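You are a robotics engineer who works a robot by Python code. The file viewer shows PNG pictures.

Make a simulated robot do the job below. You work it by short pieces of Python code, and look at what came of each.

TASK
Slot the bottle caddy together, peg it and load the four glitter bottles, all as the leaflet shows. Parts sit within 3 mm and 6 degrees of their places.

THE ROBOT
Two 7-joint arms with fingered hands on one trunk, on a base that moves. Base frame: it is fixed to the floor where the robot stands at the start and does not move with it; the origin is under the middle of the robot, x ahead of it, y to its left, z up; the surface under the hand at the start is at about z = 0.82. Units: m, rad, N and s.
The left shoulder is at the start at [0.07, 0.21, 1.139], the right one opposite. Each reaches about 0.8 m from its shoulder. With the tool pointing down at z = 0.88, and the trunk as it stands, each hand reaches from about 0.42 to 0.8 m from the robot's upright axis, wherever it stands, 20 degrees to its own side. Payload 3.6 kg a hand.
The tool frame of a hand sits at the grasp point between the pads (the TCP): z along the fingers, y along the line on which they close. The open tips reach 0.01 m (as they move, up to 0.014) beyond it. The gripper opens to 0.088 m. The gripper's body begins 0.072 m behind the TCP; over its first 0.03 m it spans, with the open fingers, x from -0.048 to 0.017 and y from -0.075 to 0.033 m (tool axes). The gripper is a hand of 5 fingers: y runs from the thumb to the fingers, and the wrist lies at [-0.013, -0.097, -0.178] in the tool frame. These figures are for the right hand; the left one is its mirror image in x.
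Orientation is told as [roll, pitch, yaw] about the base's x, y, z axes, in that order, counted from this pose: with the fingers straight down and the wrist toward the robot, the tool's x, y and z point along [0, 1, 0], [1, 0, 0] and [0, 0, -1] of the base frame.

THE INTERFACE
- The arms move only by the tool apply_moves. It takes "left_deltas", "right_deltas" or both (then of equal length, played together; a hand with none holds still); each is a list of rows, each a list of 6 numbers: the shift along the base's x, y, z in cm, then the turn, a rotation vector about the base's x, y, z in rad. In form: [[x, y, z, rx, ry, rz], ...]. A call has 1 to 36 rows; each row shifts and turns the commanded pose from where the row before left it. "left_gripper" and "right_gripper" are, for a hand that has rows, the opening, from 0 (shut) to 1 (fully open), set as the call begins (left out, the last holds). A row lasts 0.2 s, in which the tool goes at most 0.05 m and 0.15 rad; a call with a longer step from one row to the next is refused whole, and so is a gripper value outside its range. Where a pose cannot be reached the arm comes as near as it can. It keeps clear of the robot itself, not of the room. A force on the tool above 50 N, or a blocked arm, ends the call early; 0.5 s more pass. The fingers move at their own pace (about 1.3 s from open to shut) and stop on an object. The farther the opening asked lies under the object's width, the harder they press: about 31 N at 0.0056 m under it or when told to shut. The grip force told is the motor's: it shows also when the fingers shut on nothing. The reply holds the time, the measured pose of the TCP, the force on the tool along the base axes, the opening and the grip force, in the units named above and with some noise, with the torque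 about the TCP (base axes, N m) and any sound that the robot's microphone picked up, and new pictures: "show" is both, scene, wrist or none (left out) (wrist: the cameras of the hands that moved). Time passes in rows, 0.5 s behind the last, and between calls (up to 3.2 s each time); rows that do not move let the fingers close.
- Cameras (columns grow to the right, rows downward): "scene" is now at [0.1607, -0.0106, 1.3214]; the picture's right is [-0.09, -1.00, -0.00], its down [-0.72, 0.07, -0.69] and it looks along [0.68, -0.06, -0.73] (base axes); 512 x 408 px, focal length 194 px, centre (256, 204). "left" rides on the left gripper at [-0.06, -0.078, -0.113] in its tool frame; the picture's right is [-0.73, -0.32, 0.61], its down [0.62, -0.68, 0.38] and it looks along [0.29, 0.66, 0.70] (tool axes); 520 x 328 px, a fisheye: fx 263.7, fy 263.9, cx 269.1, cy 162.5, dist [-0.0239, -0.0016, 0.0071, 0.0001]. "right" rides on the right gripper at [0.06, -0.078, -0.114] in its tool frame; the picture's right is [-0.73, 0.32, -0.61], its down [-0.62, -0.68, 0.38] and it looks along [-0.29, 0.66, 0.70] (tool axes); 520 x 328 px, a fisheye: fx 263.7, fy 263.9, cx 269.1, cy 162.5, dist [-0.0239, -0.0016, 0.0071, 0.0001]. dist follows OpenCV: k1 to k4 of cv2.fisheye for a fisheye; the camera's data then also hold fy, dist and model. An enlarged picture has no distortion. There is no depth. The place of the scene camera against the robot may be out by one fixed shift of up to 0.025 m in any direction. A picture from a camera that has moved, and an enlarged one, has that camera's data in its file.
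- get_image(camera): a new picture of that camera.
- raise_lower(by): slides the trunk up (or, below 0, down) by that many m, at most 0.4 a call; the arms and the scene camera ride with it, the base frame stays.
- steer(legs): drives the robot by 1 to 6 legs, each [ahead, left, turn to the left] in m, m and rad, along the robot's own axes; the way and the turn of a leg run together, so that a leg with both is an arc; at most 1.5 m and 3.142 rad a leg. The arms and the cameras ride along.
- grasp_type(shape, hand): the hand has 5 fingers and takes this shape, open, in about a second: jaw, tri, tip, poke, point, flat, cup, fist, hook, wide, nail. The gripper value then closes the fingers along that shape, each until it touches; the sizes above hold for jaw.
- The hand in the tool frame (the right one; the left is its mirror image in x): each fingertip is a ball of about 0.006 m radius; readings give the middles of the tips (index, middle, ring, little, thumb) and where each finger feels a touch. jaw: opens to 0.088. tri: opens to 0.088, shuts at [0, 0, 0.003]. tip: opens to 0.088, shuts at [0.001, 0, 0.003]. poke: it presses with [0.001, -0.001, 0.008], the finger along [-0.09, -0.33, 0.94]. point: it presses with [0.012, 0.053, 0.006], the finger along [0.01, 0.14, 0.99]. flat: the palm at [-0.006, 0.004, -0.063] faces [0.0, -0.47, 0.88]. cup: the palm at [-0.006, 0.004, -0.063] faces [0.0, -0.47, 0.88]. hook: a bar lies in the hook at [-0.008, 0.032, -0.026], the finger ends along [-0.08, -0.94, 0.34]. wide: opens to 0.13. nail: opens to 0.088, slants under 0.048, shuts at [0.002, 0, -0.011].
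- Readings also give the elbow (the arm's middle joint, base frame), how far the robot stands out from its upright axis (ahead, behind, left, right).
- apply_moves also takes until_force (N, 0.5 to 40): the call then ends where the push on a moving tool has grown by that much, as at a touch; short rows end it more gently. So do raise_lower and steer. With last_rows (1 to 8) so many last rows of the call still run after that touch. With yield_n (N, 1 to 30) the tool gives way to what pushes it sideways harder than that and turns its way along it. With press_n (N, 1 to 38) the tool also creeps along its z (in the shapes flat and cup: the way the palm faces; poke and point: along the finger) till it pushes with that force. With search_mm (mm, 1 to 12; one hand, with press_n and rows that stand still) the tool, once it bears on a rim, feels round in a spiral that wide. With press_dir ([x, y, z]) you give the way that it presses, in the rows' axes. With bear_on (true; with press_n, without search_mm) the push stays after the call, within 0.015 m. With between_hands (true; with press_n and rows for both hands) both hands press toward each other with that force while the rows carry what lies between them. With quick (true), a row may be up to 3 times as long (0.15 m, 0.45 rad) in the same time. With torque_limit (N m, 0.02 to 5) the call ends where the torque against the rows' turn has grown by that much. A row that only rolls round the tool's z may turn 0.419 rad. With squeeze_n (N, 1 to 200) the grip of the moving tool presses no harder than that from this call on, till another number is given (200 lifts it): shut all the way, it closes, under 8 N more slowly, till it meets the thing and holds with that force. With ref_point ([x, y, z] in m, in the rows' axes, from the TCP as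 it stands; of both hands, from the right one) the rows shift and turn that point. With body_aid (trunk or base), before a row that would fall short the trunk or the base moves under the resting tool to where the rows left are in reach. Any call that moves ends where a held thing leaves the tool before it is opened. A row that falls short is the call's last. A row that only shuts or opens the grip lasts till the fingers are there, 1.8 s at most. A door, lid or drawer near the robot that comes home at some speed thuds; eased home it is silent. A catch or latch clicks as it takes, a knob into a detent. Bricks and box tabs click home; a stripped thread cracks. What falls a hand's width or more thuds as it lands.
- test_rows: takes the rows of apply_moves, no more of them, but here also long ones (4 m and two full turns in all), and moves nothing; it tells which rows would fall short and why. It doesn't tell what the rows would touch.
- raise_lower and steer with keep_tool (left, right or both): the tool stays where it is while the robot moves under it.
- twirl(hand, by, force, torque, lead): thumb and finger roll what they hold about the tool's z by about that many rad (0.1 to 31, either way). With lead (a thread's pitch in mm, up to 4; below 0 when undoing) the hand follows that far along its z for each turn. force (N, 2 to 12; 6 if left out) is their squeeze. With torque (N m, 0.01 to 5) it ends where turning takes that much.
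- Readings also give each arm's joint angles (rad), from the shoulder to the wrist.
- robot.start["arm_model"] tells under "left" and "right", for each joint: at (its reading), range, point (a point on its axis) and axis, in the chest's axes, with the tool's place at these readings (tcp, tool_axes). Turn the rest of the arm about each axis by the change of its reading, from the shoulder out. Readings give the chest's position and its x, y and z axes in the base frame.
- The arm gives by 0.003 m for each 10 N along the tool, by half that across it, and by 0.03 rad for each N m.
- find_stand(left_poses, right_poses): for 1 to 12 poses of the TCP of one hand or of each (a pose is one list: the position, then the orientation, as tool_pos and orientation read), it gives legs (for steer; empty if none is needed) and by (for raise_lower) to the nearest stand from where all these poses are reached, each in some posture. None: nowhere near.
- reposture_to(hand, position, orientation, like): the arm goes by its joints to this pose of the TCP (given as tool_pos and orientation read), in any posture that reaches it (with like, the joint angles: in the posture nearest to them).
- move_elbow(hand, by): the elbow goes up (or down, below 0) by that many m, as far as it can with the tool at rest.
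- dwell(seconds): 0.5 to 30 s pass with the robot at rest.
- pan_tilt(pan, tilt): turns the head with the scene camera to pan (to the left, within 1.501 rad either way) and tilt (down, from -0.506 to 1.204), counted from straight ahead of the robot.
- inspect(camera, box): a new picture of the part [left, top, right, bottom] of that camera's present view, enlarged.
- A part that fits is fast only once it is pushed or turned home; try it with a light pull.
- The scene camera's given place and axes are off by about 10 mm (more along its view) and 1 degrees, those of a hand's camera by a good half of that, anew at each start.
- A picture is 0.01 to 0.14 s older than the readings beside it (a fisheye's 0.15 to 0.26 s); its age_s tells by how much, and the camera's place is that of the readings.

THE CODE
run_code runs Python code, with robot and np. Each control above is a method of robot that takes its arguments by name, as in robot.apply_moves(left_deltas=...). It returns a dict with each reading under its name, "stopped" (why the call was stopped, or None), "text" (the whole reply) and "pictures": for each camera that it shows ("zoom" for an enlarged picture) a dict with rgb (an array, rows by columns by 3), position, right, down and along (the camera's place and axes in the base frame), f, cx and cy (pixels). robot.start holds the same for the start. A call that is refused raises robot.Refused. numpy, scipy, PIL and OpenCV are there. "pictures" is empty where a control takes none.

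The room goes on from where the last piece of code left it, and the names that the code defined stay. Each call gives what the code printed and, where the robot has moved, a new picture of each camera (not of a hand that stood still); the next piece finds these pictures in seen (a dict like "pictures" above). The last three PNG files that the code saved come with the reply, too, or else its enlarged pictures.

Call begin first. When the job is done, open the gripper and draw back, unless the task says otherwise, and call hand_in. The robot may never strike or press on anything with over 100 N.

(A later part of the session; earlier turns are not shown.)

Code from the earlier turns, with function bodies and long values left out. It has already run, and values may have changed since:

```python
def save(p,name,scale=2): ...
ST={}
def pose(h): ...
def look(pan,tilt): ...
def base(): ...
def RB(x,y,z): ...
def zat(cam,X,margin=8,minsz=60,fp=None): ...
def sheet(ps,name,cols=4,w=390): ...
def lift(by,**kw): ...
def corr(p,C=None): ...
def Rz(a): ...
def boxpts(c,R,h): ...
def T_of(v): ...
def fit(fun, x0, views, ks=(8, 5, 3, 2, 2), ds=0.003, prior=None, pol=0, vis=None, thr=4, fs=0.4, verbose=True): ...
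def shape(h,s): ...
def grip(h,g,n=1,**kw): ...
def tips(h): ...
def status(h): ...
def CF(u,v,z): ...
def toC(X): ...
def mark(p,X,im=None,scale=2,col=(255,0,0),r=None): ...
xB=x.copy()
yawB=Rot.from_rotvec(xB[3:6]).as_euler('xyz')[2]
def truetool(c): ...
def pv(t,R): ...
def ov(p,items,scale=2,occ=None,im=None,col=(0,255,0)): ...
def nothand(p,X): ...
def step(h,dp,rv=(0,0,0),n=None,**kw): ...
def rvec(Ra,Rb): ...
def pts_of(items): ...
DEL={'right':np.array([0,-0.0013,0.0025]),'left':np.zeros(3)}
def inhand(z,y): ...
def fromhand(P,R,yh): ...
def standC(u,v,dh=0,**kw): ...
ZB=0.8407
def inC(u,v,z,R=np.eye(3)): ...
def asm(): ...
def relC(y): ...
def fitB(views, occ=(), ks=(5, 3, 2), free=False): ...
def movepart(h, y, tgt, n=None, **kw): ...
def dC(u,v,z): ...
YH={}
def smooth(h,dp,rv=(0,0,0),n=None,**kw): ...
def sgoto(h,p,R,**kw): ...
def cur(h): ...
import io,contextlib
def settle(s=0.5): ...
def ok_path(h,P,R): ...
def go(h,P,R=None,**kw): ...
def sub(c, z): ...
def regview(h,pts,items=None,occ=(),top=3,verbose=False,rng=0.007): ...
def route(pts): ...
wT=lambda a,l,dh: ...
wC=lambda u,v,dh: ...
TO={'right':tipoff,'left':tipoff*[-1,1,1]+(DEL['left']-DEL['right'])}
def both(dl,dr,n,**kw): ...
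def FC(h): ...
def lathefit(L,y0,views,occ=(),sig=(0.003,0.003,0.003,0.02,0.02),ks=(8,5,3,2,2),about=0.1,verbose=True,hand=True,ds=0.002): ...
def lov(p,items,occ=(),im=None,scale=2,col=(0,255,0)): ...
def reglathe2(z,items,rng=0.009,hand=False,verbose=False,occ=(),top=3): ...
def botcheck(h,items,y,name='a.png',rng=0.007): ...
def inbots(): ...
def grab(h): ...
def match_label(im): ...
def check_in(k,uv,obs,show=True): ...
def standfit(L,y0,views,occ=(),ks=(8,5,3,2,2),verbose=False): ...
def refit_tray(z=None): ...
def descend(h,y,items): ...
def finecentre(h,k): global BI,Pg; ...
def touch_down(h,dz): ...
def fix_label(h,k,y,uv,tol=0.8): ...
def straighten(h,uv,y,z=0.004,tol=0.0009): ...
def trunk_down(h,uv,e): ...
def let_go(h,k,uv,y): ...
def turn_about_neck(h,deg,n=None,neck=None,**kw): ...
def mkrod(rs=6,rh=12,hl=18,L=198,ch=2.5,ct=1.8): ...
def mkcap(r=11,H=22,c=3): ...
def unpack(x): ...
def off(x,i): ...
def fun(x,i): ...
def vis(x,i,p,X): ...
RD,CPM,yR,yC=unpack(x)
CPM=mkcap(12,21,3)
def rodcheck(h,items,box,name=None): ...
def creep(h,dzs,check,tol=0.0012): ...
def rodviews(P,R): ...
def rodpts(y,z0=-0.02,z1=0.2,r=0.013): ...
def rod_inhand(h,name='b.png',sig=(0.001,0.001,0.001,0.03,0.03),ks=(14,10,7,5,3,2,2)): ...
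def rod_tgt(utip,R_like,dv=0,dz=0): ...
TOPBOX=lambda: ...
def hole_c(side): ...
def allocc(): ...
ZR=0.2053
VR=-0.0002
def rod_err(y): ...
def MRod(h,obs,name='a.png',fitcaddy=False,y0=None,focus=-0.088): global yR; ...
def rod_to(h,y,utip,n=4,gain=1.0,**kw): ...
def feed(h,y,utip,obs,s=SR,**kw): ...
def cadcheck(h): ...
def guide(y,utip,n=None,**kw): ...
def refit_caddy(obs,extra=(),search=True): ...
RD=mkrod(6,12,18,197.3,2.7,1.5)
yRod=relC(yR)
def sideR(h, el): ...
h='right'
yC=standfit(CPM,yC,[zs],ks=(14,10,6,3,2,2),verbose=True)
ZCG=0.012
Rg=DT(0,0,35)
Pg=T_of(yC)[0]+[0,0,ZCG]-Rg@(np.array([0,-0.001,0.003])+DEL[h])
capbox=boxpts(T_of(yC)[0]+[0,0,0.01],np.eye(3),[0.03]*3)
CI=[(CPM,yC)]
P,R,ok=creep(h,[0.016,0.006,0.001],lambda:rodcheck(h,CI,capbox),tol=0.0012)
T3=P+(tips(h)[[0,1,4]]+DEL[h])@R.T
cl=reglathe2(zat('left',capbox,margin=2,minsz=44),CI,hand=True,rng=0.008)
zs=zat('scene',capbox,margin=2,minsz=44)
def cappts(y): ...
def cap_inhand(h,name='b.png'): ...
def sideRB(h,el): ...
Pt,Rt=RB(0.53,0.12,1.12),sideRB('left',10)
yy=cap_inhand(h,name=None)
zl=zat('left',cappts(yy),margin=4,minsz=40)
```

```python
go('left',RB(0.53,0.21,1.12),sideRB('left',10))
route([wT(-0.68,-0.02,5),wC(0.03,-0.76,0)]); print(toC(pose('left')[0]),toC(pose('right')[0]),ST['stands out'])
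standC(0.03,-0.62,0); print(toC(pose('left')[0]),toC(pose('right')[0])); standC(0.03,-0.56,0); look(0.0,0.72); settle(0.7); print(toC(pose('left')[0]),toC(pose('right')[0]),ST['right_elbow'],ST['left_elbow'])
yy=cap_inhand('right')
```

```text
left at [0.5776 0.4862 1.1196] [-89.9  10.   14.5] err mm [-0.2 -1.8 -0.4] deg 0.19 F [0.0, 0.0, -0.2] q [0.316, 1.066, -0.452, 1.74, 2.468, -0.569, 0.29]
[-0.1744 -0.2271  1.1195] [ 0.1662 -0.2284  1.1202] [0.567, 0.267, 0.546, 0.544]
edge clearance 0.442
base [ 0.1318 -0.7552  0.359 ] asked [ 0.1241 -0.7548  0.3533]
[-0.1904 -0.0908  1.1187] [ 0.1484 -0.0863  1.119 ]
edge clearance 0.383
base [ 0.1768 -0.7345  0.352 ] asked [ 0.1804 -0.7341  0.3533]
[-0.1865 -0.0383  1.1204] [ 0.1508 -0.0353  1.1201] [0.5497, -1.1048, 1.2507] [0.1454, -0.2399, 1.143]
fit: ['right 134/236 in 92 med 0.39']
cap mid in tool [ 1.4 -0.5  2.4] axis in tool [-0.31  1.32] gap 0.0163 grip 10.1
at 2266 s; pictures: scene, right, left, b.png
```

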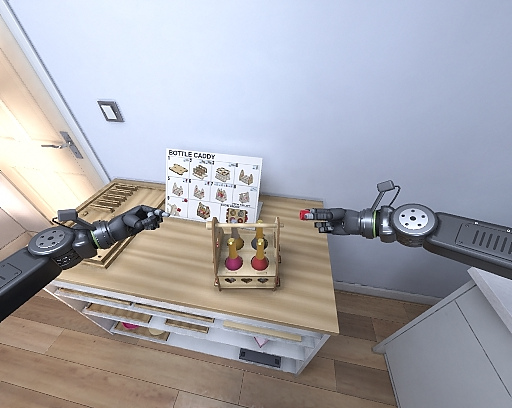

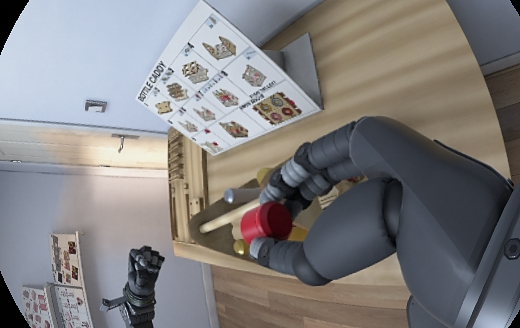

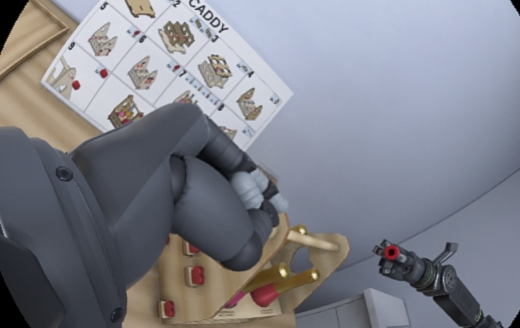

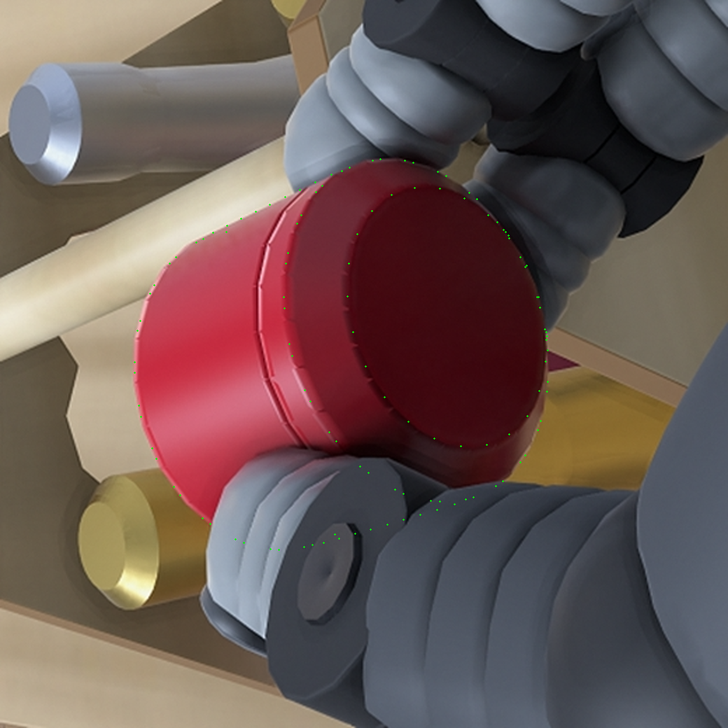

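```python
fitB([zat('scene',pts_of(asm()),margin=2)],occ=allocc()+[(RD,yR)])
yR=inC(*T_of(yRod)[0],T_of(yRod)[1]); yR=lathefit(RD,yR,[zat('scene',rodpts(yR),margin=6)],occ=asm()+allocc(),sig=(0.0002,0.0002,0.002,0.001,0.001)); rod_err(yR)
def cap_tgt(uopen,R_like,dv=0,dz=-0.0005):
    ax=dC(1,0,0); x=R_like[:,0]-ax*(R_like[:,0]@ax); x/=np.linalg.norm(x); return pv(CF(uopen,VR+dv,ZB+ZR+dz),np.c_[x,np.cross(ax,x),ax])
Rt=sideR('right',-22); Pt=CF(0.135+0.018,0,ZB+ZR); print(ok_path('right',Pt,Rt)[1][:200]); sgoto('right',Pt,Rt,n=16)
Rl=sideR('left',5); Pl=CF(-0.135,0,ZB+ZR)-Rl@TO['left']; print(TO['left'],ok_path('left',Pl,Rl)[1][:100]); go('left',Pl,Rl); settle(0.7)
```

```text
fit: ['scene 2214/7819 in 1910 med 0.28']
caddy moved [-0.01 -0.06] mm 0.05 deg
fit: ['scene 251/400 in 213 med 0.14']
tip [105.66   1.95  -2.49] at L [ 1.54 -2.27] at R [ 1.92 -2.47] dir v,z [ 0.12 -0.06] head gap 0.9
every row is in reach
right fingertips at the last pose, as now bent (base frame): [[0.755, -0.65, 1.058], [0.759, -0.649, 1.043], [0.771, -0.706, 1.026], [0.775, -0.709, 1.016], [0.733, -0.66, 1.04]]
right err [-1.  -0.8  0.2] 0.15 q [0.335, 0.468, -0.328, 1.339, 2.447, -0.819, -0.569]
[ 0.002  -0.0009  0.011 ] every row is in reach
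left fingertips at the last pose, as now bent (base frame): [[0.647, -0.376, 1
left at [ 0.6454 -0.3728  1.0477] [-89.8   5.1  20.2] err mm [-0.3  2.1 -0.2] deg 0.24 F [-0.8, 0.1, 0.3] q [0.384, 0.754, -0.494, 1.461, 2.368, -0.654, 0.065]
at 2272 s; pictures: scene, right, left, 4562_zoom.png, 4564_zoom.png
```

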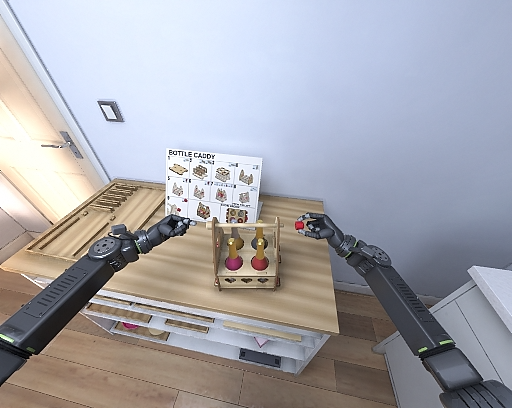

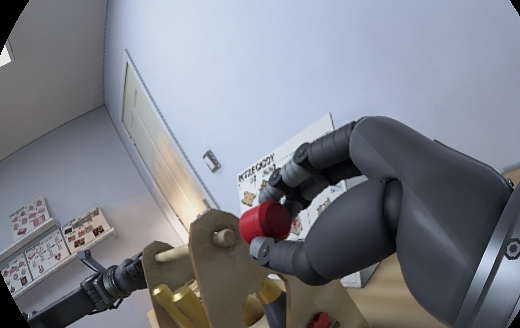

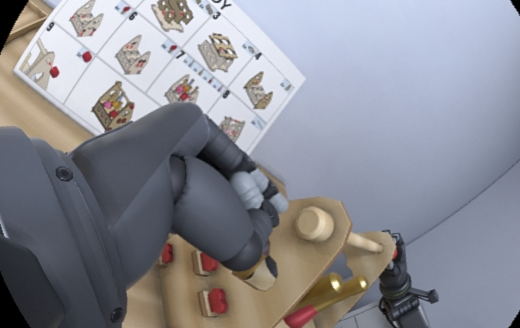

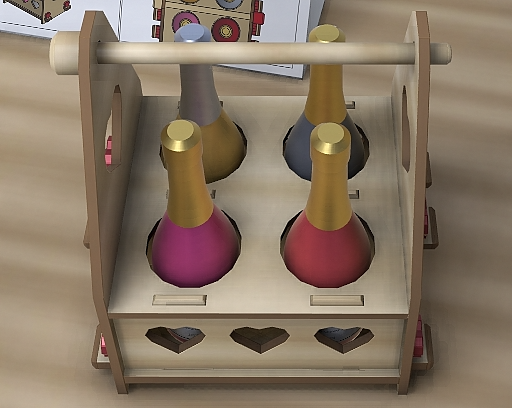

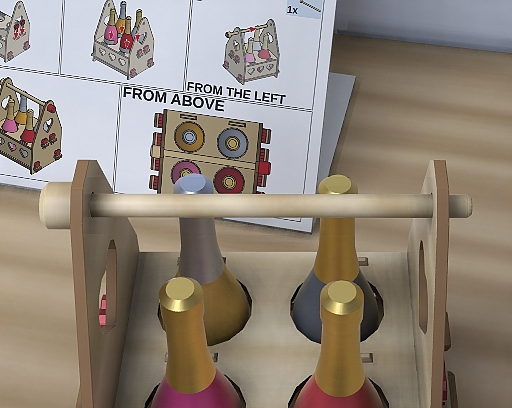

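```python
def axialfit(L,y0,views,occ=(),ks=(10,7,4,2,2),hand=True,verbose=False):
    t0,R0=T_of(y0); Cs=[np.array(corr(p)['position']) for p in views]; ps=lambda d:pv(t0+R0[:,2]*d[0],R0)
    def vis(d,i,p,X):
        ok=~L.hides(ps(d),X,Cs[i])
        for Q,w in occ: ok&=~Q.hides(w,X,Cs[i])
        return ok&nothand(p,X) if hand else ok
    return ps(fit(lambda d,i:L.segs(ps(d),Cs[i]),np.zeros(1),views,ks=ks,ds=0.001,vis=vis,verbose=verbose))
yR=inC(*T_of(yRod)[0],T_of(yRod)[1]); LR=0.1973
def MCap(name='a.png',held=True,fitcaddy=False,ycap=None):
    global yR,yCp
    oc=allocc(); x0=xB.copy(); rel=relC(yR); yc=cur('right') if held else ycap
    if fitcaddy:
        with contextlib.redirect_stdout(io.StringIO()): fitB([zat('scene',pts_of(asm()),margin=2)],occ=oc+[(RD,yR)])
        yR=inC(*T_of(rel)[0],T_of(rel)[1])
    C=[regview(o,TOPBOX(),occ=oc+[(RD,yR),(CPM,yc)]) for o in('left','right')]
    if held: yc=fromhand(*truetool(C[1]),YH['right'])
    hb=boxpts(CF(-0.103,0,ZB+ZR),Rz(yawB),[0.025,0.014,0.014]); tb=boxpts(CF(0.112,0,ZB+ZR),Rz(yawB),[0.028,0.014,0.014])
    Vh=[zat('scene',hb,margin=1,minsz=36),sub(C[0],zat('left',hb,margin=1,minsz=36))]; Vt=[zat('scene',tb,margin=1,minsz=36),sub(C[1],zat('right',tb,margin=1,minsz=36))]
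    yR=axialfit(RD,yR,Vh,occ=asm()+oc,ks=(16,10,6,3,2))
    Vc=[Vt[0],sub(C[1],zat('right',cappts(yc),margin=4))] if toC(T_of(yc)[0])[0]<0.118 else [zat('scene',cappts(yc),margin=4,minsz=36),sub(C[1],zat('right',cappts(yc),margin=4))]
    yc=lathefit(CPM,yc,Vc,occ=asm()+[(RD,pv(T_of(yR)[0]-dC(0.0,0,0),T_of(yR)[1]))],sig=(0.001,0.001,0.001,0.03,0.03),ks=(10,7,4,3,2,2),about=0.011,ds=0.001,verbose=False); s,M=fit.last; n=sum(len(m[1]) for m in M)
    if held: P,R=truetool(C[1]); YH['right']=pv(R.T@(T_of(yc)[0]-P),R.T@T_of(yc)[1])
    t,R=T_of(yR); tip=t+R[:,2]*LR; e=(T_of(yc)[0]-tip)@Rz(yawB); ax=np.degrees(T_of(yc)[1][:,2]@Rz(yawB))[1:]
    Pl,Rl=truetool(C[0]); f=(Pl+Rl@TO['left']-(t-R[:,2]*0.018))@Rz(yawB); yCp=yc; MCap.c=C; MCap.v=Vh+Vt
    print('reg',[round(c['med'],2) for c in C],'cap %.2f'%np.median(abs(s.fun[:n])),'| head u %.1f'%(toC(t)[0]*1e3),'cap u %.1f'%(toC(T_of(yc)[0])[0]*1e3),'cap-tip',np.round(e*1e3,1),'axis',ax.round(1),'| finger-head',np.round(f*1e3,1),'| FL',FC('left'),'FR',FC('right'),'caddy',np.round((xB-x0)[:2]*1e3,1))
    if name: sheet([lov(p,[(RD,yR),(CPM,yc)],occ=asm()+oc,im=ov(p,asm(),occ=[(RD,yR),(CPM,yc)]+oc,col=(0,255,255))) for p in Vh+Vt],name,2,640)
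    return e,f
e,f=MCap(fitcaddy=True)
```

```text
reg [0.25, 0.29] cap 0.30 | head u -92.8 cap u 138.9 cap-tip [34.5 -1.5  0.1] axis [2.2 1.6] | finger-head [-28.7   3.   -0. ] | FL [-0.1 -0.3 -0. ] FR [-0.   0.1 -0.1] caddy [ 0. -0.]
at 2272 s; pictures: a.png
```

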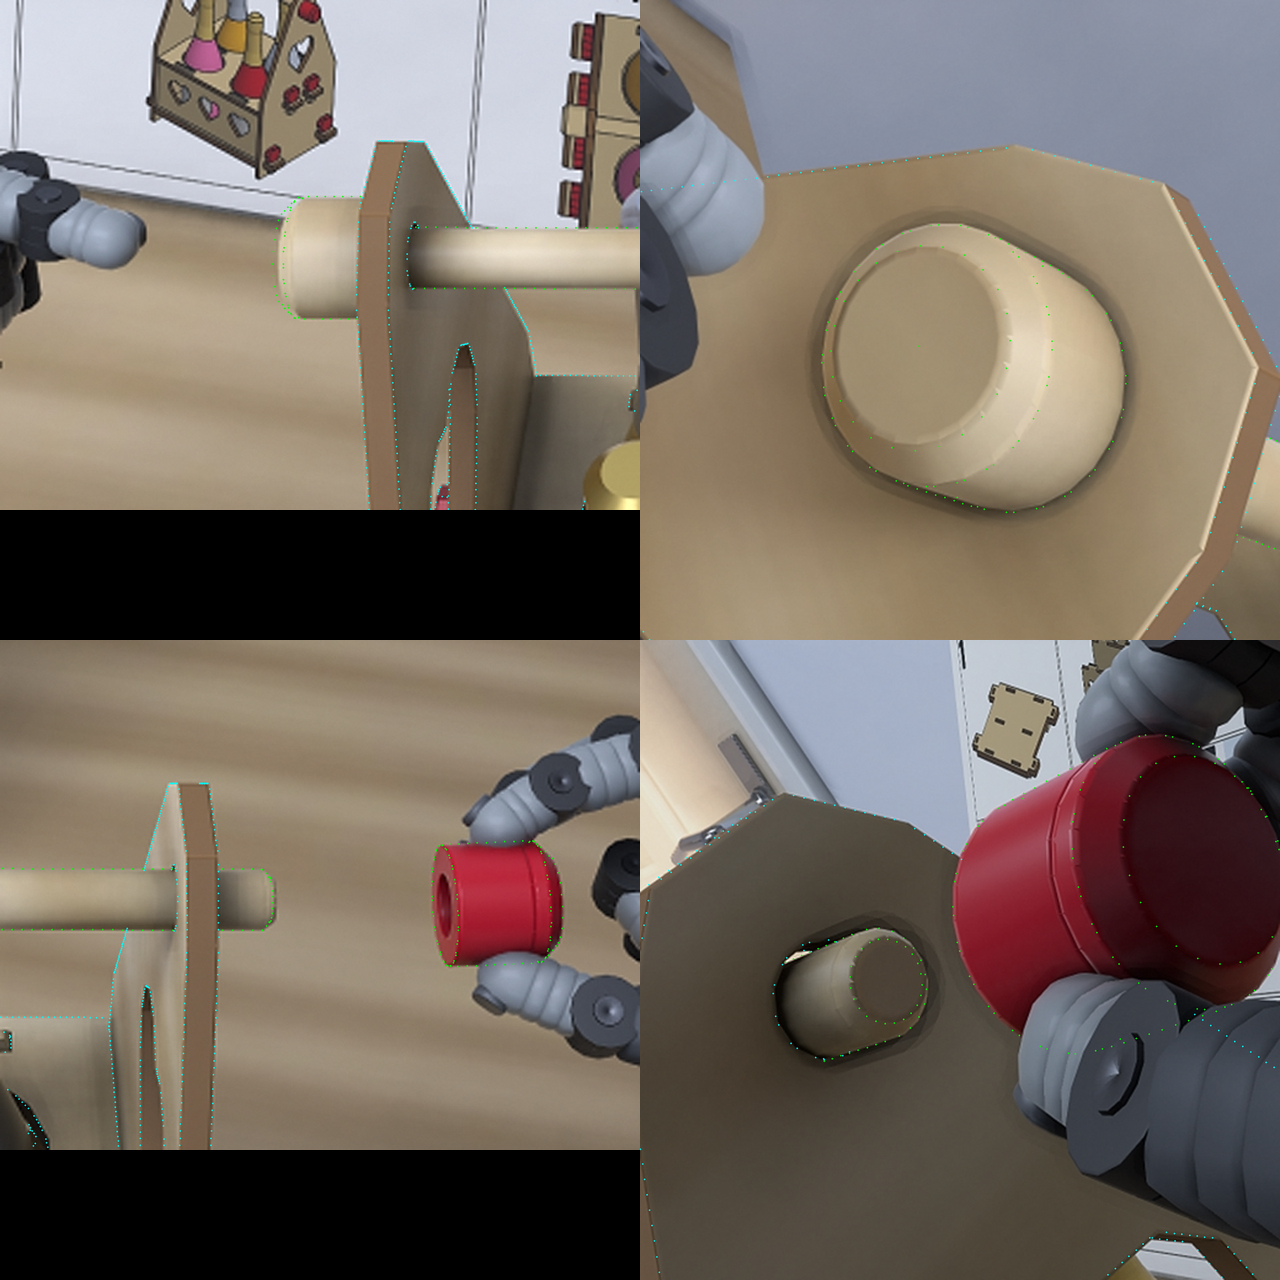

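```python
def capmove(uopen,n=4,**kw):
    t,R=T_of(yR); tip=toC(t+R[:,2]*LR)-[0,VR,ZB+ZR]
    return movepart('right',yCp,cap_tgt(uopen,T_of(yCp)[1],tip[1],tip[2]),n=n,**kw)
step('left',-dC(f[0]+0.005,f[1],f[2]),n=6); capmove(0.112,n=7); settle(0.7); e,f=MCap(name=None)
r=step('left',-dC(f[0]-0.0008,f[1],f[2]),n=4,until_force=2.5); print(r['stopped']); capmove(0.1085,n=3); settle(0.7); e,f=MCap(name=None)
for k in range(3):
    if np.abs(e[1:]).max()<0.0005: break
    step('right',-dC(e[0]-0.003,e[1],e[2])*0.8,n=2); settle(0.7); e,f=MCap(name=None)
e,f=MCap(); status('left'); status('right')
```

```text
reg [0.26, 0.23] cap 0.35 | head u -93.4 cap u 111.8 cap-tip [7.9 0.6 0.3] axis [-0.9 -0.2] | finger-head [-5.6 -0.  -0.3] | FL [ 0.1 -0.1  0.2] FR [ 0.4  0.1 -0.1] caddy [0. 0.]
None
reg [0.27, 0.25] cap 0.37 | head u -92.9 cap u 106.9 cap-tip [ 2.5 -1.1 -1.5] axis [ 0.4 -0.2] | finger-head [ 1.3  0.3 -0.2] | FL [ 0.2 -0.1 -0.1] FR [-0.1  0.3  0.1] caddy [0. 0.]
reg [0.27, 0.27] cap 0.34 | head u -92.9 cap u 107.6 cap-tip [ 3.2 -1.  -0.2] axis [-0.  -0.3] | finger-head [ 1.4  0.3 -0.3] | FL [ 0.2  0.1 -0.3] FR [-0.2  0.4  0.1] caddy [0. 0.]
reg [0.28, 0.27] cap 0.35 | head u -92.9 cap u 107.2 cap-tip [2.9 0.3 0.1] axis [ 0.  -0.3] | finger-head [ 1.4  0.3 -0.3] | FL [-0.2  0.1  0. ] FR [-0.1  0.  -0. ] caddy [0. 0.]
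reg [0.27, 0.27] cap 0.35 | head u -93.0 cap u 107.2 cap-tip [2.9 0.3 0.1] axis [-0.  -0.3] | finger-head [ 1.4  0.3 -0.3] | FL [-0.2  0.1  0. ] FR [-0.1  0.  -0. ] caddy [0. 0.]
left pos [ 0.6532 -0.4016  1.0474] ori [-89.8   5.2  20.2] F [0.08, 0.21, 0.01] T [0.01, 0.02, -0.03] gap 0.0 grip 0.2 touch None
right pos [ 0.7371 -0.6264  1.0452] ori [ 91.5 -21.8  18.6] F [0.0, 0.11, -0.03] T [0.03, -0.01, 0.01] gap 0.0151 grip 10.0 touch [[0.0057, 0.0092, 0.0029], [-0.0054, 0.0078, 0.0029], None, None, [0.0002, -0.0125, 0.0017]]
at 2283 s; pictures: scene, right, left, a.png
```

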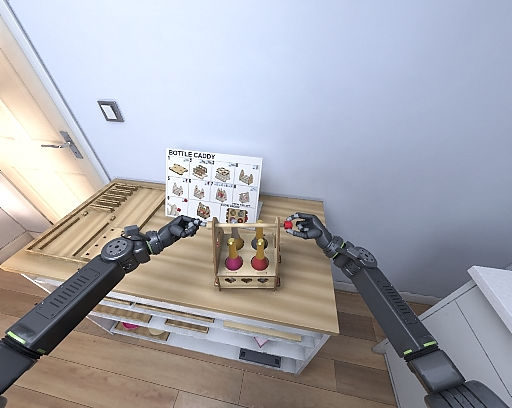

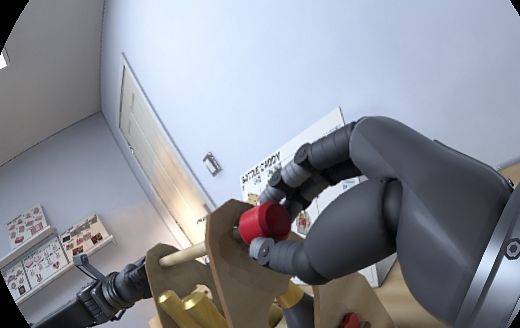

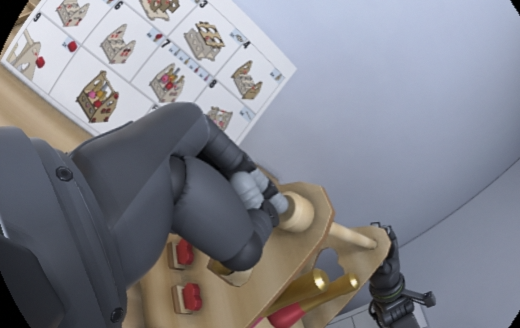

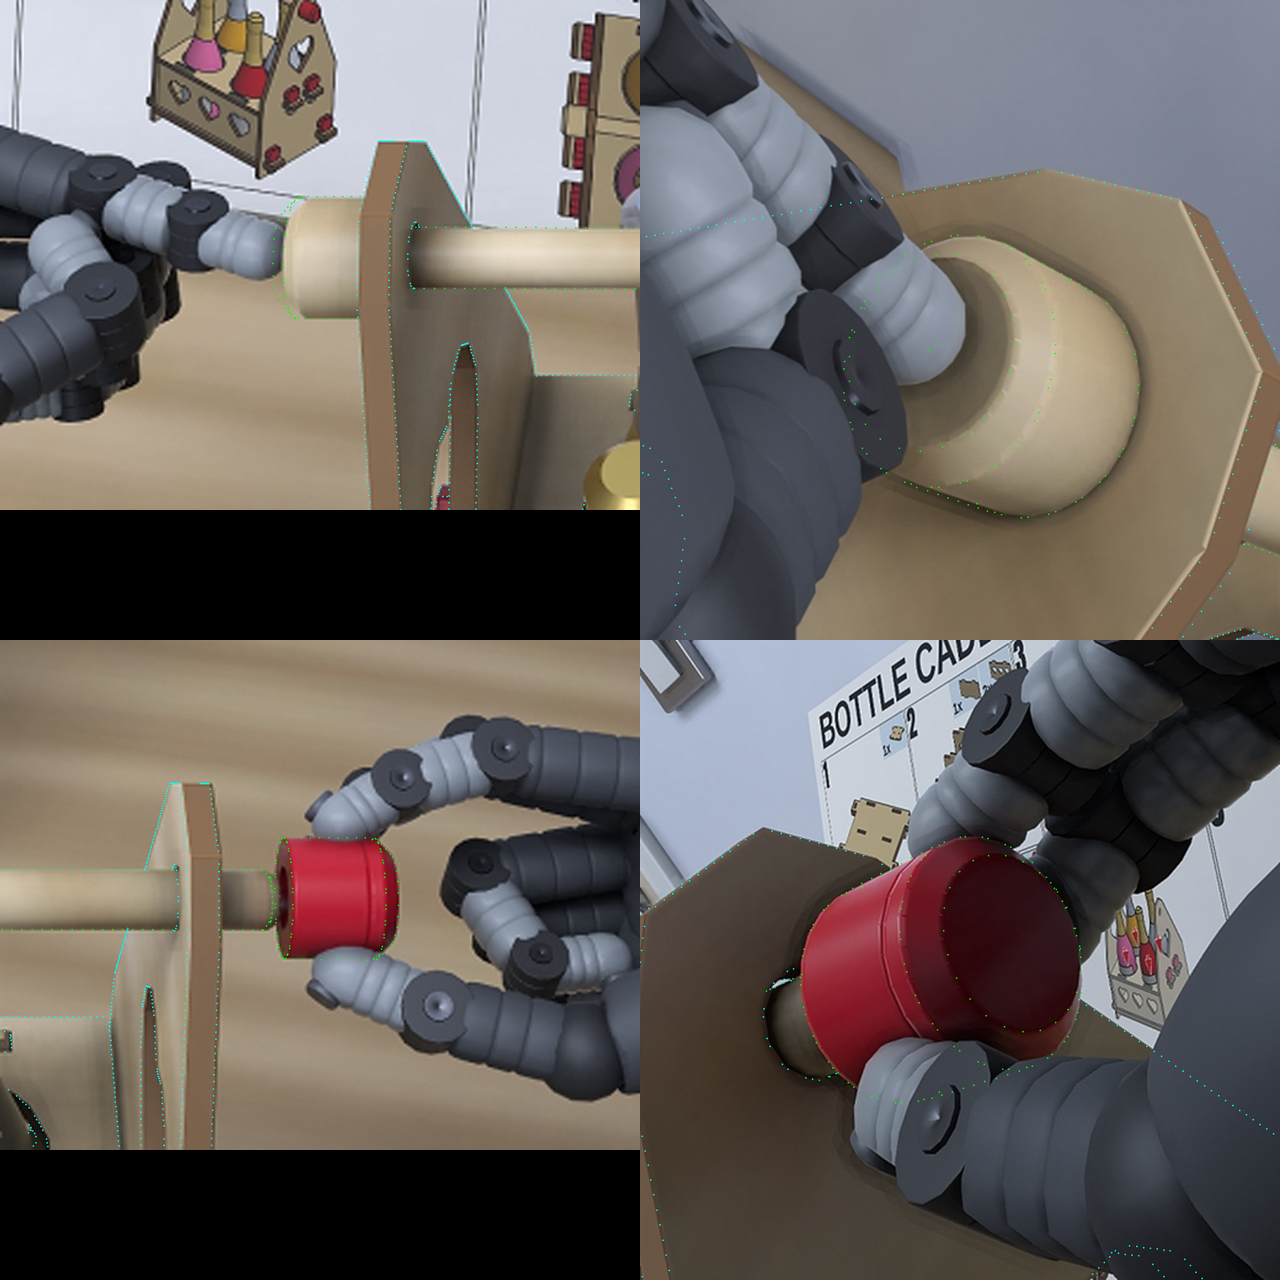

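```python
yR=pv(T_of(yR)[0]+dC(0.0013,0,0),T_of(yR)[1])
_ax=axialfit
def axialfit(L,y0,views,occ=(),ks=None,**kw): return _ax(L,y0,views[:1],occ=occ,ks=(5,3,2,2),**kw)
r=step('right',dC(-0.007,-0.0002,0),n=7,until_force=3); print(r['stopped']); settle(0.7); e,f=MCap(); status('left'); status('right')
```

```text
None
reg [0.26, 0.24] cap 0.53 | head u -92.1 cap u 101.0 cap-tip [-4.3  0.9  0.3] axis [ 0.5 -0.4] | finger-head [-0.   0.2 -0.1] | FL [-0.9 -0.1 -0.6] FR [ 0.6  0.  -0.4] caddy [0. 0.]
left pos [ 0.6532 -0.4015  1.0473] ori [-89.7   5.2  20.2] F [-0.36, 0.8, -0.61] T [-0.02, 0.0, -0.02] gap 0.0 grip 0.0 touch [[-0.0051, 0.0019, 0.0077], None, None, None, None]
right pos [ 0.7355 -0.6195  1.046 ] ori [ 91.5 -21.8  18.6] F [0.24, -0.6, -0.41] T [-0.01, 0.02, 0.03] gap 0.0151 grip 9.9 touch [[0.0053, 0.0097, 0.0024], [-0.0048, 0.0074, 0.0025], None, None, [-0.0002, -0.012, 0.0027]]
at 2285 s; pictures: scene, right, a.png
```

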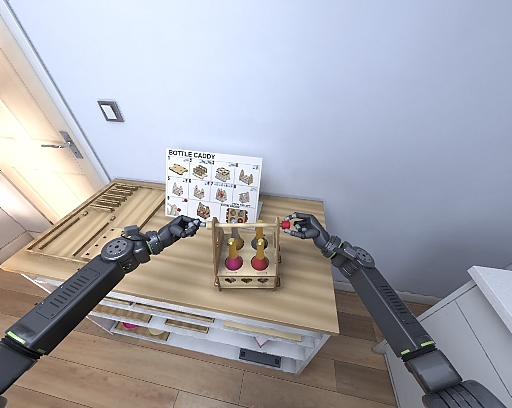

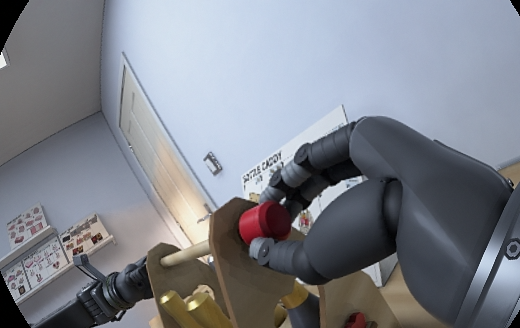

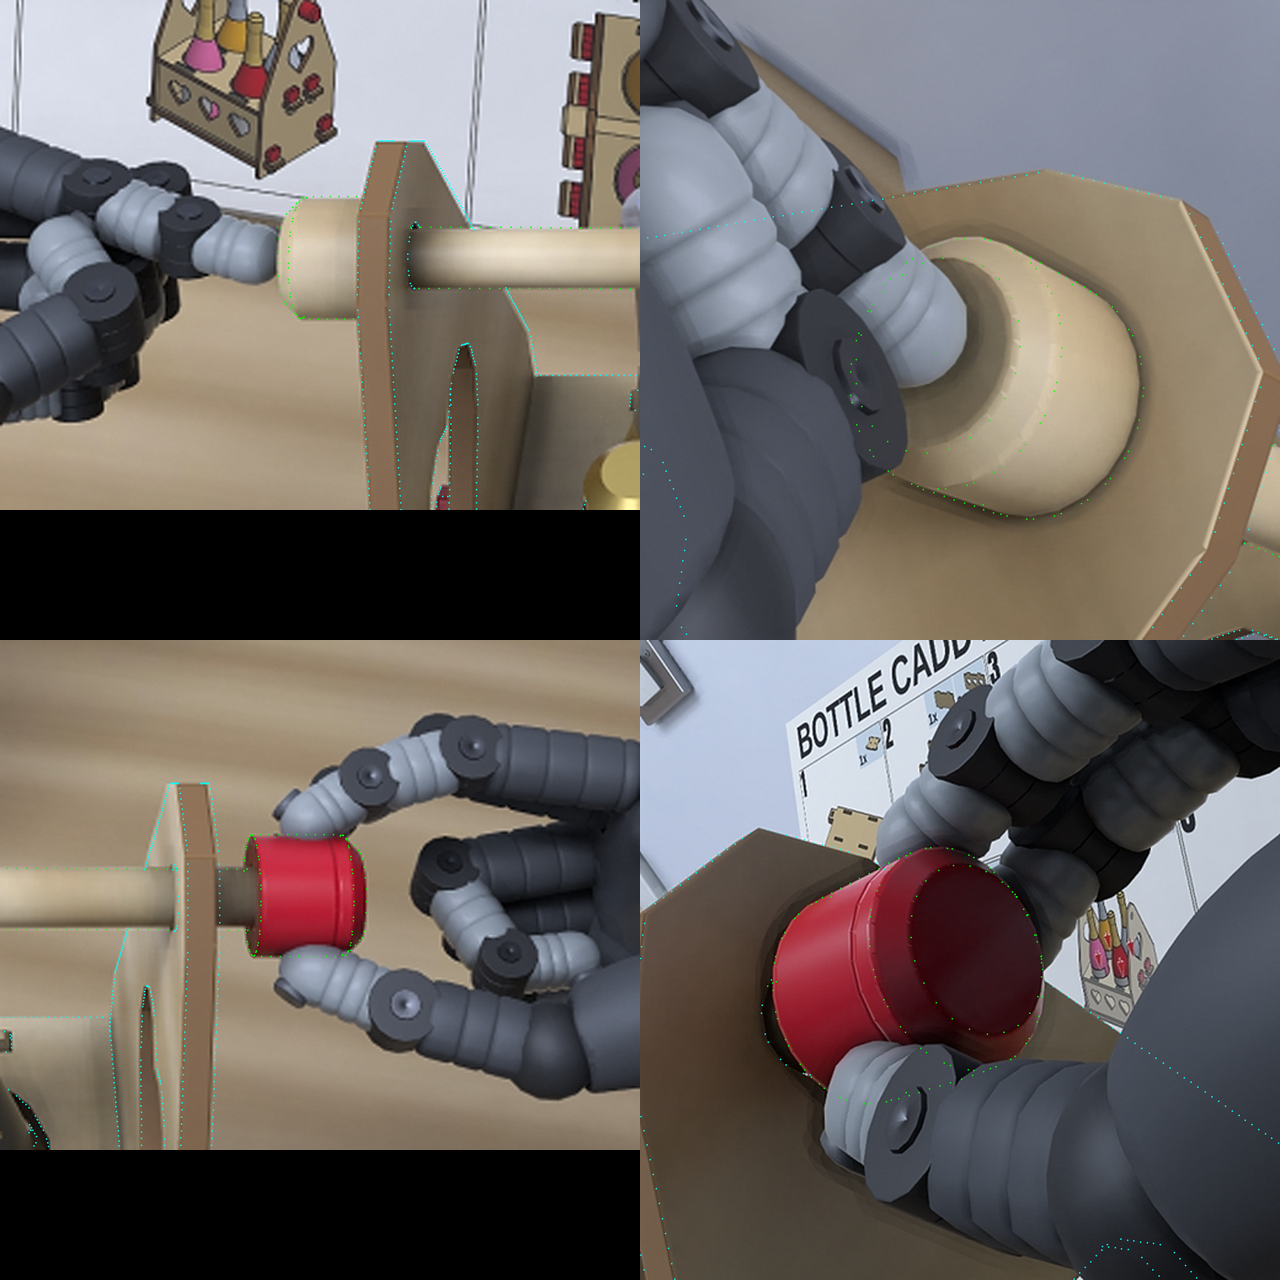

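```python
import inspect as _i
settle(0.6)
print(FC('left'),FC('right'))
e,f=MCap()
status('left'); status('right')
```

```text
[-0.1  0.1  0. ] [-0.2 -0.1 -0. ]
reg [0.28, 0.25] cap 0.34 | head u -92.3 cap u 100.8 cap-tip [-4.2  0.8  0.4] axis [ 0.8 -0.7] | finger-head [ 0.6 -0.   0. ] | FL [-0.1  0.1  0. ] FR [-0.2 -0.1 -0. ] caddy [0. 0.]
left pos [ 0.6532 -0.4016  1.0474] ori [-89.7   5.2  20.2] F [0.03, 0.15, 0.03] T [-0.01, -0.01, 0.04] gap 0.0 grip 0.1 touch None
right pos [ 0.7355 -0.6195  1.046 ] ori [ 91.5 -21.8  18.6] F [-0.19, 0.16, -0.05] T [-0.01, -0.01, 0.0] gap 0.0148 grip 10.3 touch [[0.0059, 0.0101, 0.0031], [-0.0061, 0.0079, 0.0034], None, None, [-0.0011, -0.0117, 0.0023]]
at 2286 s; pictures: scene, a.png
```

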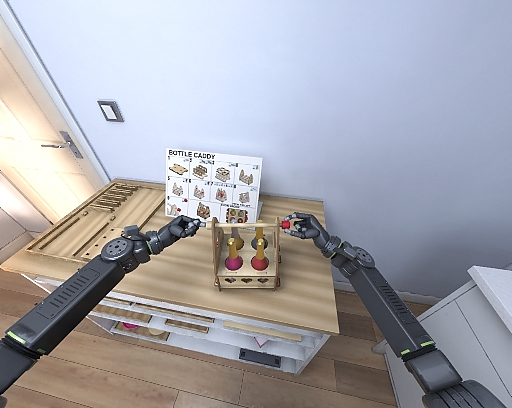

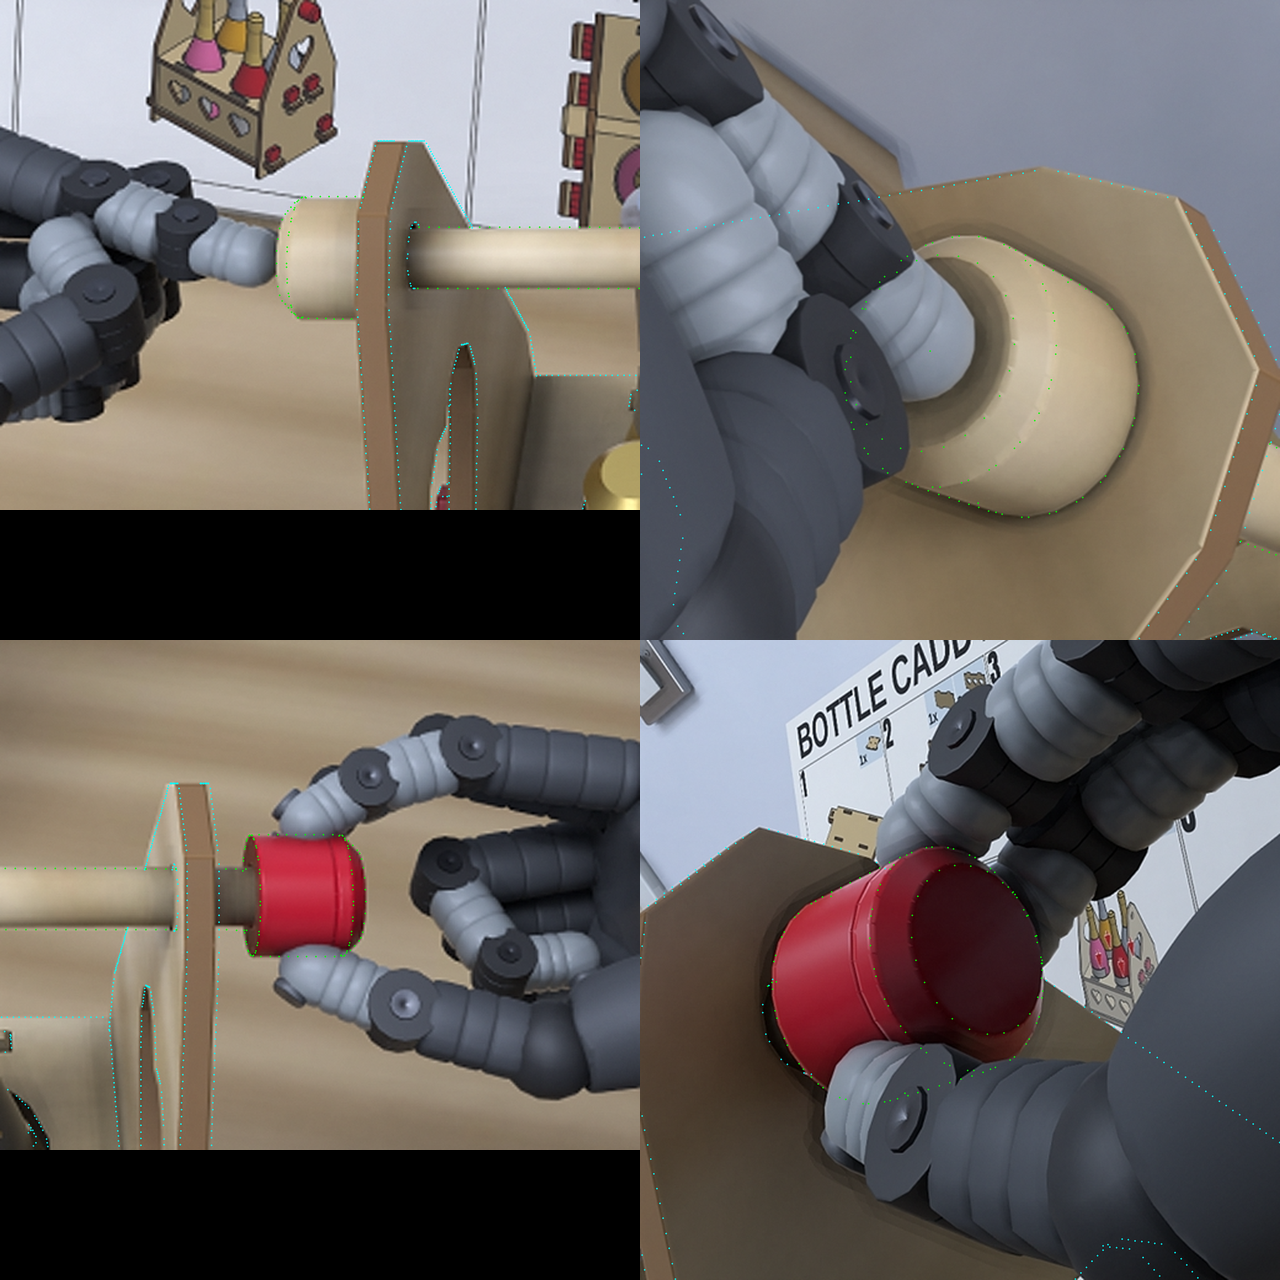

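```python
def rep(tag=''):
    print(tag,'uL %.1f uR %.1f'%(toC(pose('left')[0])[0]*1e3,toC(pose('right')[0])[0]*1e3),'FL',FC('left'),'FR',FC('right'),'gap',ST['right_opening'] if 'right_opening' in ST else None,ST.get('stopped'),ST.get('sound'))
print([k for k in ST])
step('right',dC(0,-0.0005,-0.0002),n=1); 
for i in range(3):
    r=step('right',dC(-0.0015,0,0),n=2,until_force=4); s=r['stopped']; t=r['text']
    settle(0.5); rep(str(i)+' '+str(s))
    if 'click' in t or 'sound' in t.lower(): print(t[-300:])
    if s or abs(FC('right')[0])>2.5: break
e,f=MCap()
```

```text
['stopped', 'time', 'left_tool_pos', 'left_orientation', 'left_force', 'left_mean force', 'left_wrist_torque', 'left_finger_gap', 'left_gripper_force', 'left_shape', 'left_fingertips', 'left_joint angles', 'left_elbow', 'right_tool_pos', 'right_orientation', 'right_force', 'right_mean force', 'right_wrist_torque', 'right_finger_gap', 'right_gripper_force', 'right_shape', 'right_fingertips', 'right_joint angles', 'right_elbow', 'trunk travel left (down, up)', 'robot x, y, heading', 'stands out', 'chest position', 'chest axes', 'head pan, tilt', 'text', "left joints allow a turn about the tool's z of", "right joints allow a turn about the tool's z of", 'left hand out of reach, approached as far as the arm can', 'right hand out of reach, approached as far as the arm can', 'right_touch', 'stopped in row 7 (right hand)', 'left_touch', 'stopped in row 6 (right hand)', 'stopped in row 4 (right hand)', 'stopped in row 13 (right hand)', 'stopped in row 4 (left hand)', 'stopped in row 8 (right hand)', 'stopped in row 3 (left hand)']
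0 None uL -118.2 uR 115.1 FL [-1.6 -0.1 -0.1] FR [ 1.9 -0.4 -0.3] gap None None None
1 None uL -118.1 uR 114.1 FL [-2.5  0.1  0.1] FR [ 2.4  0.2 -0.1] gap None None None
2 None uL -118.7 uR 112.2 FL [-2.7 -0.1 -0.6] FR [ 3.5 -0.1  0. ] gap None None None
reg [0.27, 0.23] cap 0.33 | head u -93.2 cap u 98.1 cap-tip [-6.  -0.2  0.4] axis [ 1.3 -1.6] | finger-head [ 0.6  0.3 -0.2] | FL [-2.7 -0.1 -0.6] FR [ 3.5 -0.1  0. ] caddy [0. 0.]
at 2291 s; pictures: scene, a.png
```

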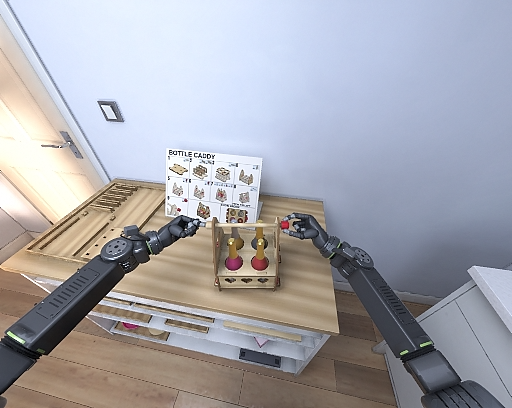

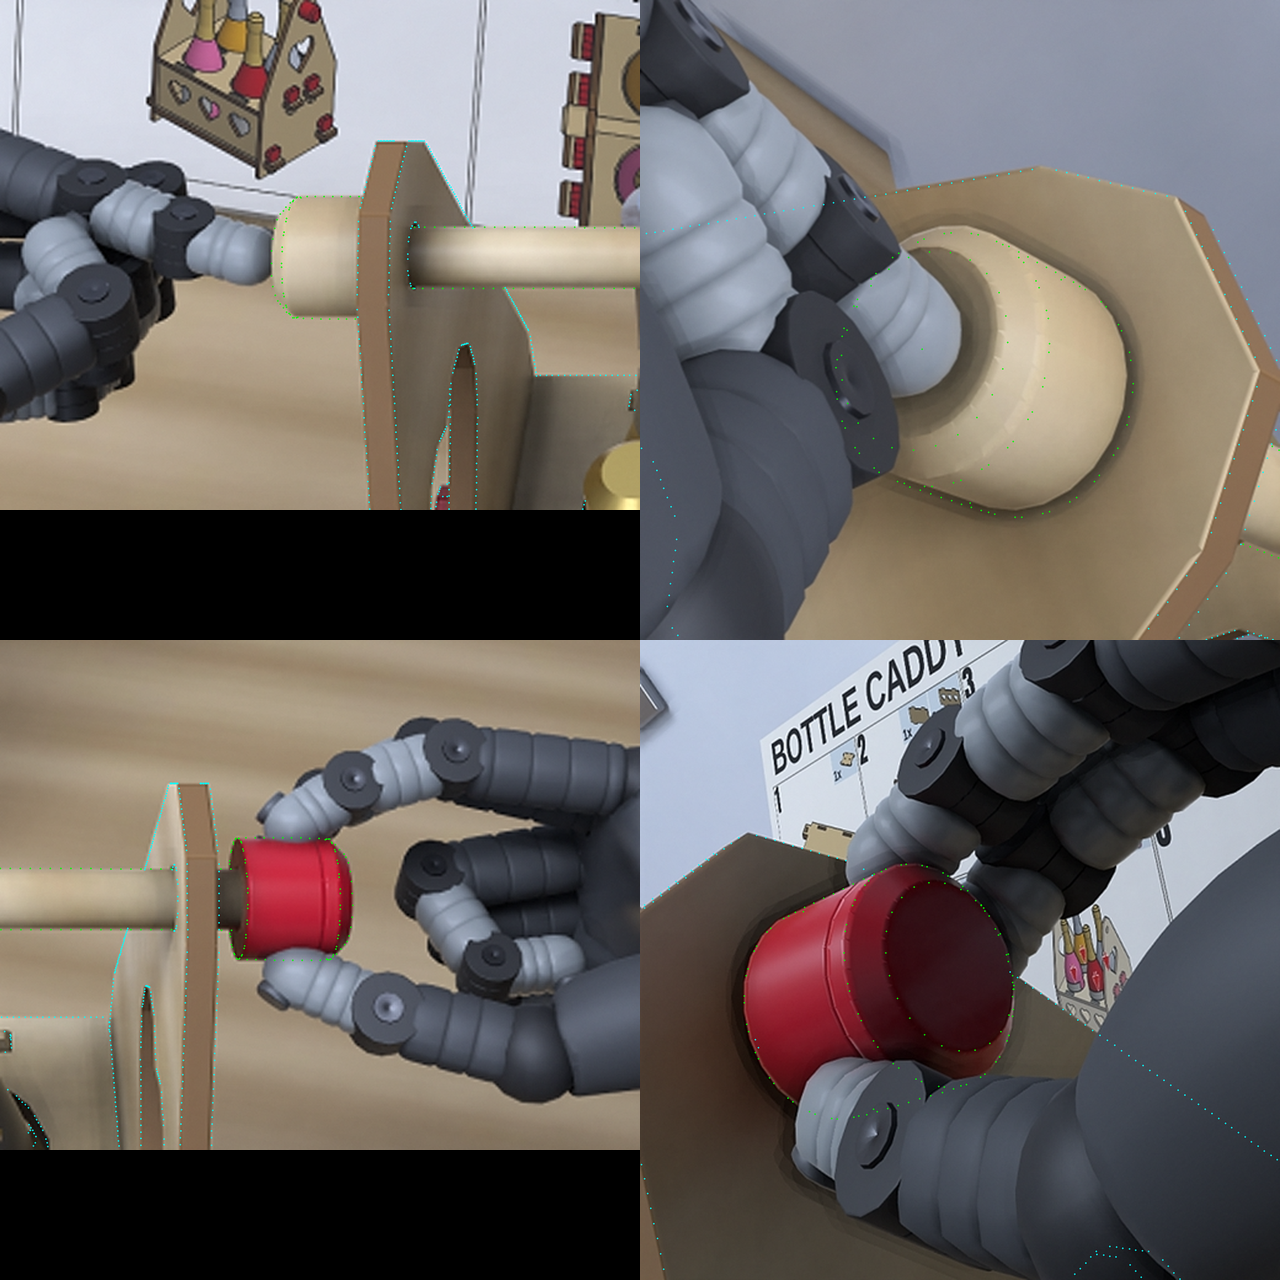

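```python
def rep(tag=''):
    print(tag,'uL %.1f uR %.1f'%(toC(pose('left')[0])[0]*1e3,toC(pose('right')[0])[0]*1e3),'FL',FC('left'),'FR',FC('right'),'gap',ST['right_finger_gap'],ST['right_gripper_force'])
for i in range(3):
    r=both(dC(0.0004,0,0),dC(-0.0014,0,0),2); s=r['stopped']; t=r['text']
    r2=settle(0.5); rep(str(i)+' '+str(s))
    for tt in (t,r2['text']):
        if 'click' in tt or 'sound' in tt.lower() or 'heard' in tt.lower(): print(tt[-300:])
    if s or abs(FC('right')[0])>8 or abs(FC('right')[0]+FC('left')[0])>2.5: break
e,f=MCap()
```

```text
0 None uL -119.2 uR 110.7 FL [-3.6 -0.6  0.4] FR [ 3.9 -0.3 -0.2] gap 0.0147 10.1
1 None uL -119.2 uR 110.3 FL [-3.6  1.2 -0.3] FR [ 4.3  0.2 -0.8] gap 0.0139 10.1
2 None uL -117.5 uR 107.7 FL [-3.   0.2 -0.4] FR [ 3.3  0.  -0.2] gap 0.015 10.2
reg [0.28, 0.24] cap 0.49 | head u -93.5 cap u 93.8 cap-tip [-10.1   0.3   0.4] axis [0.5 0.3] | finger-head [2.3 0.8 0.2] | FL [-3.   0.2 -0.4] FR [ 3.3  0.  -0.2] caddy [0. 0.]
at 2295 s; pictures: scene, right, a.png
```

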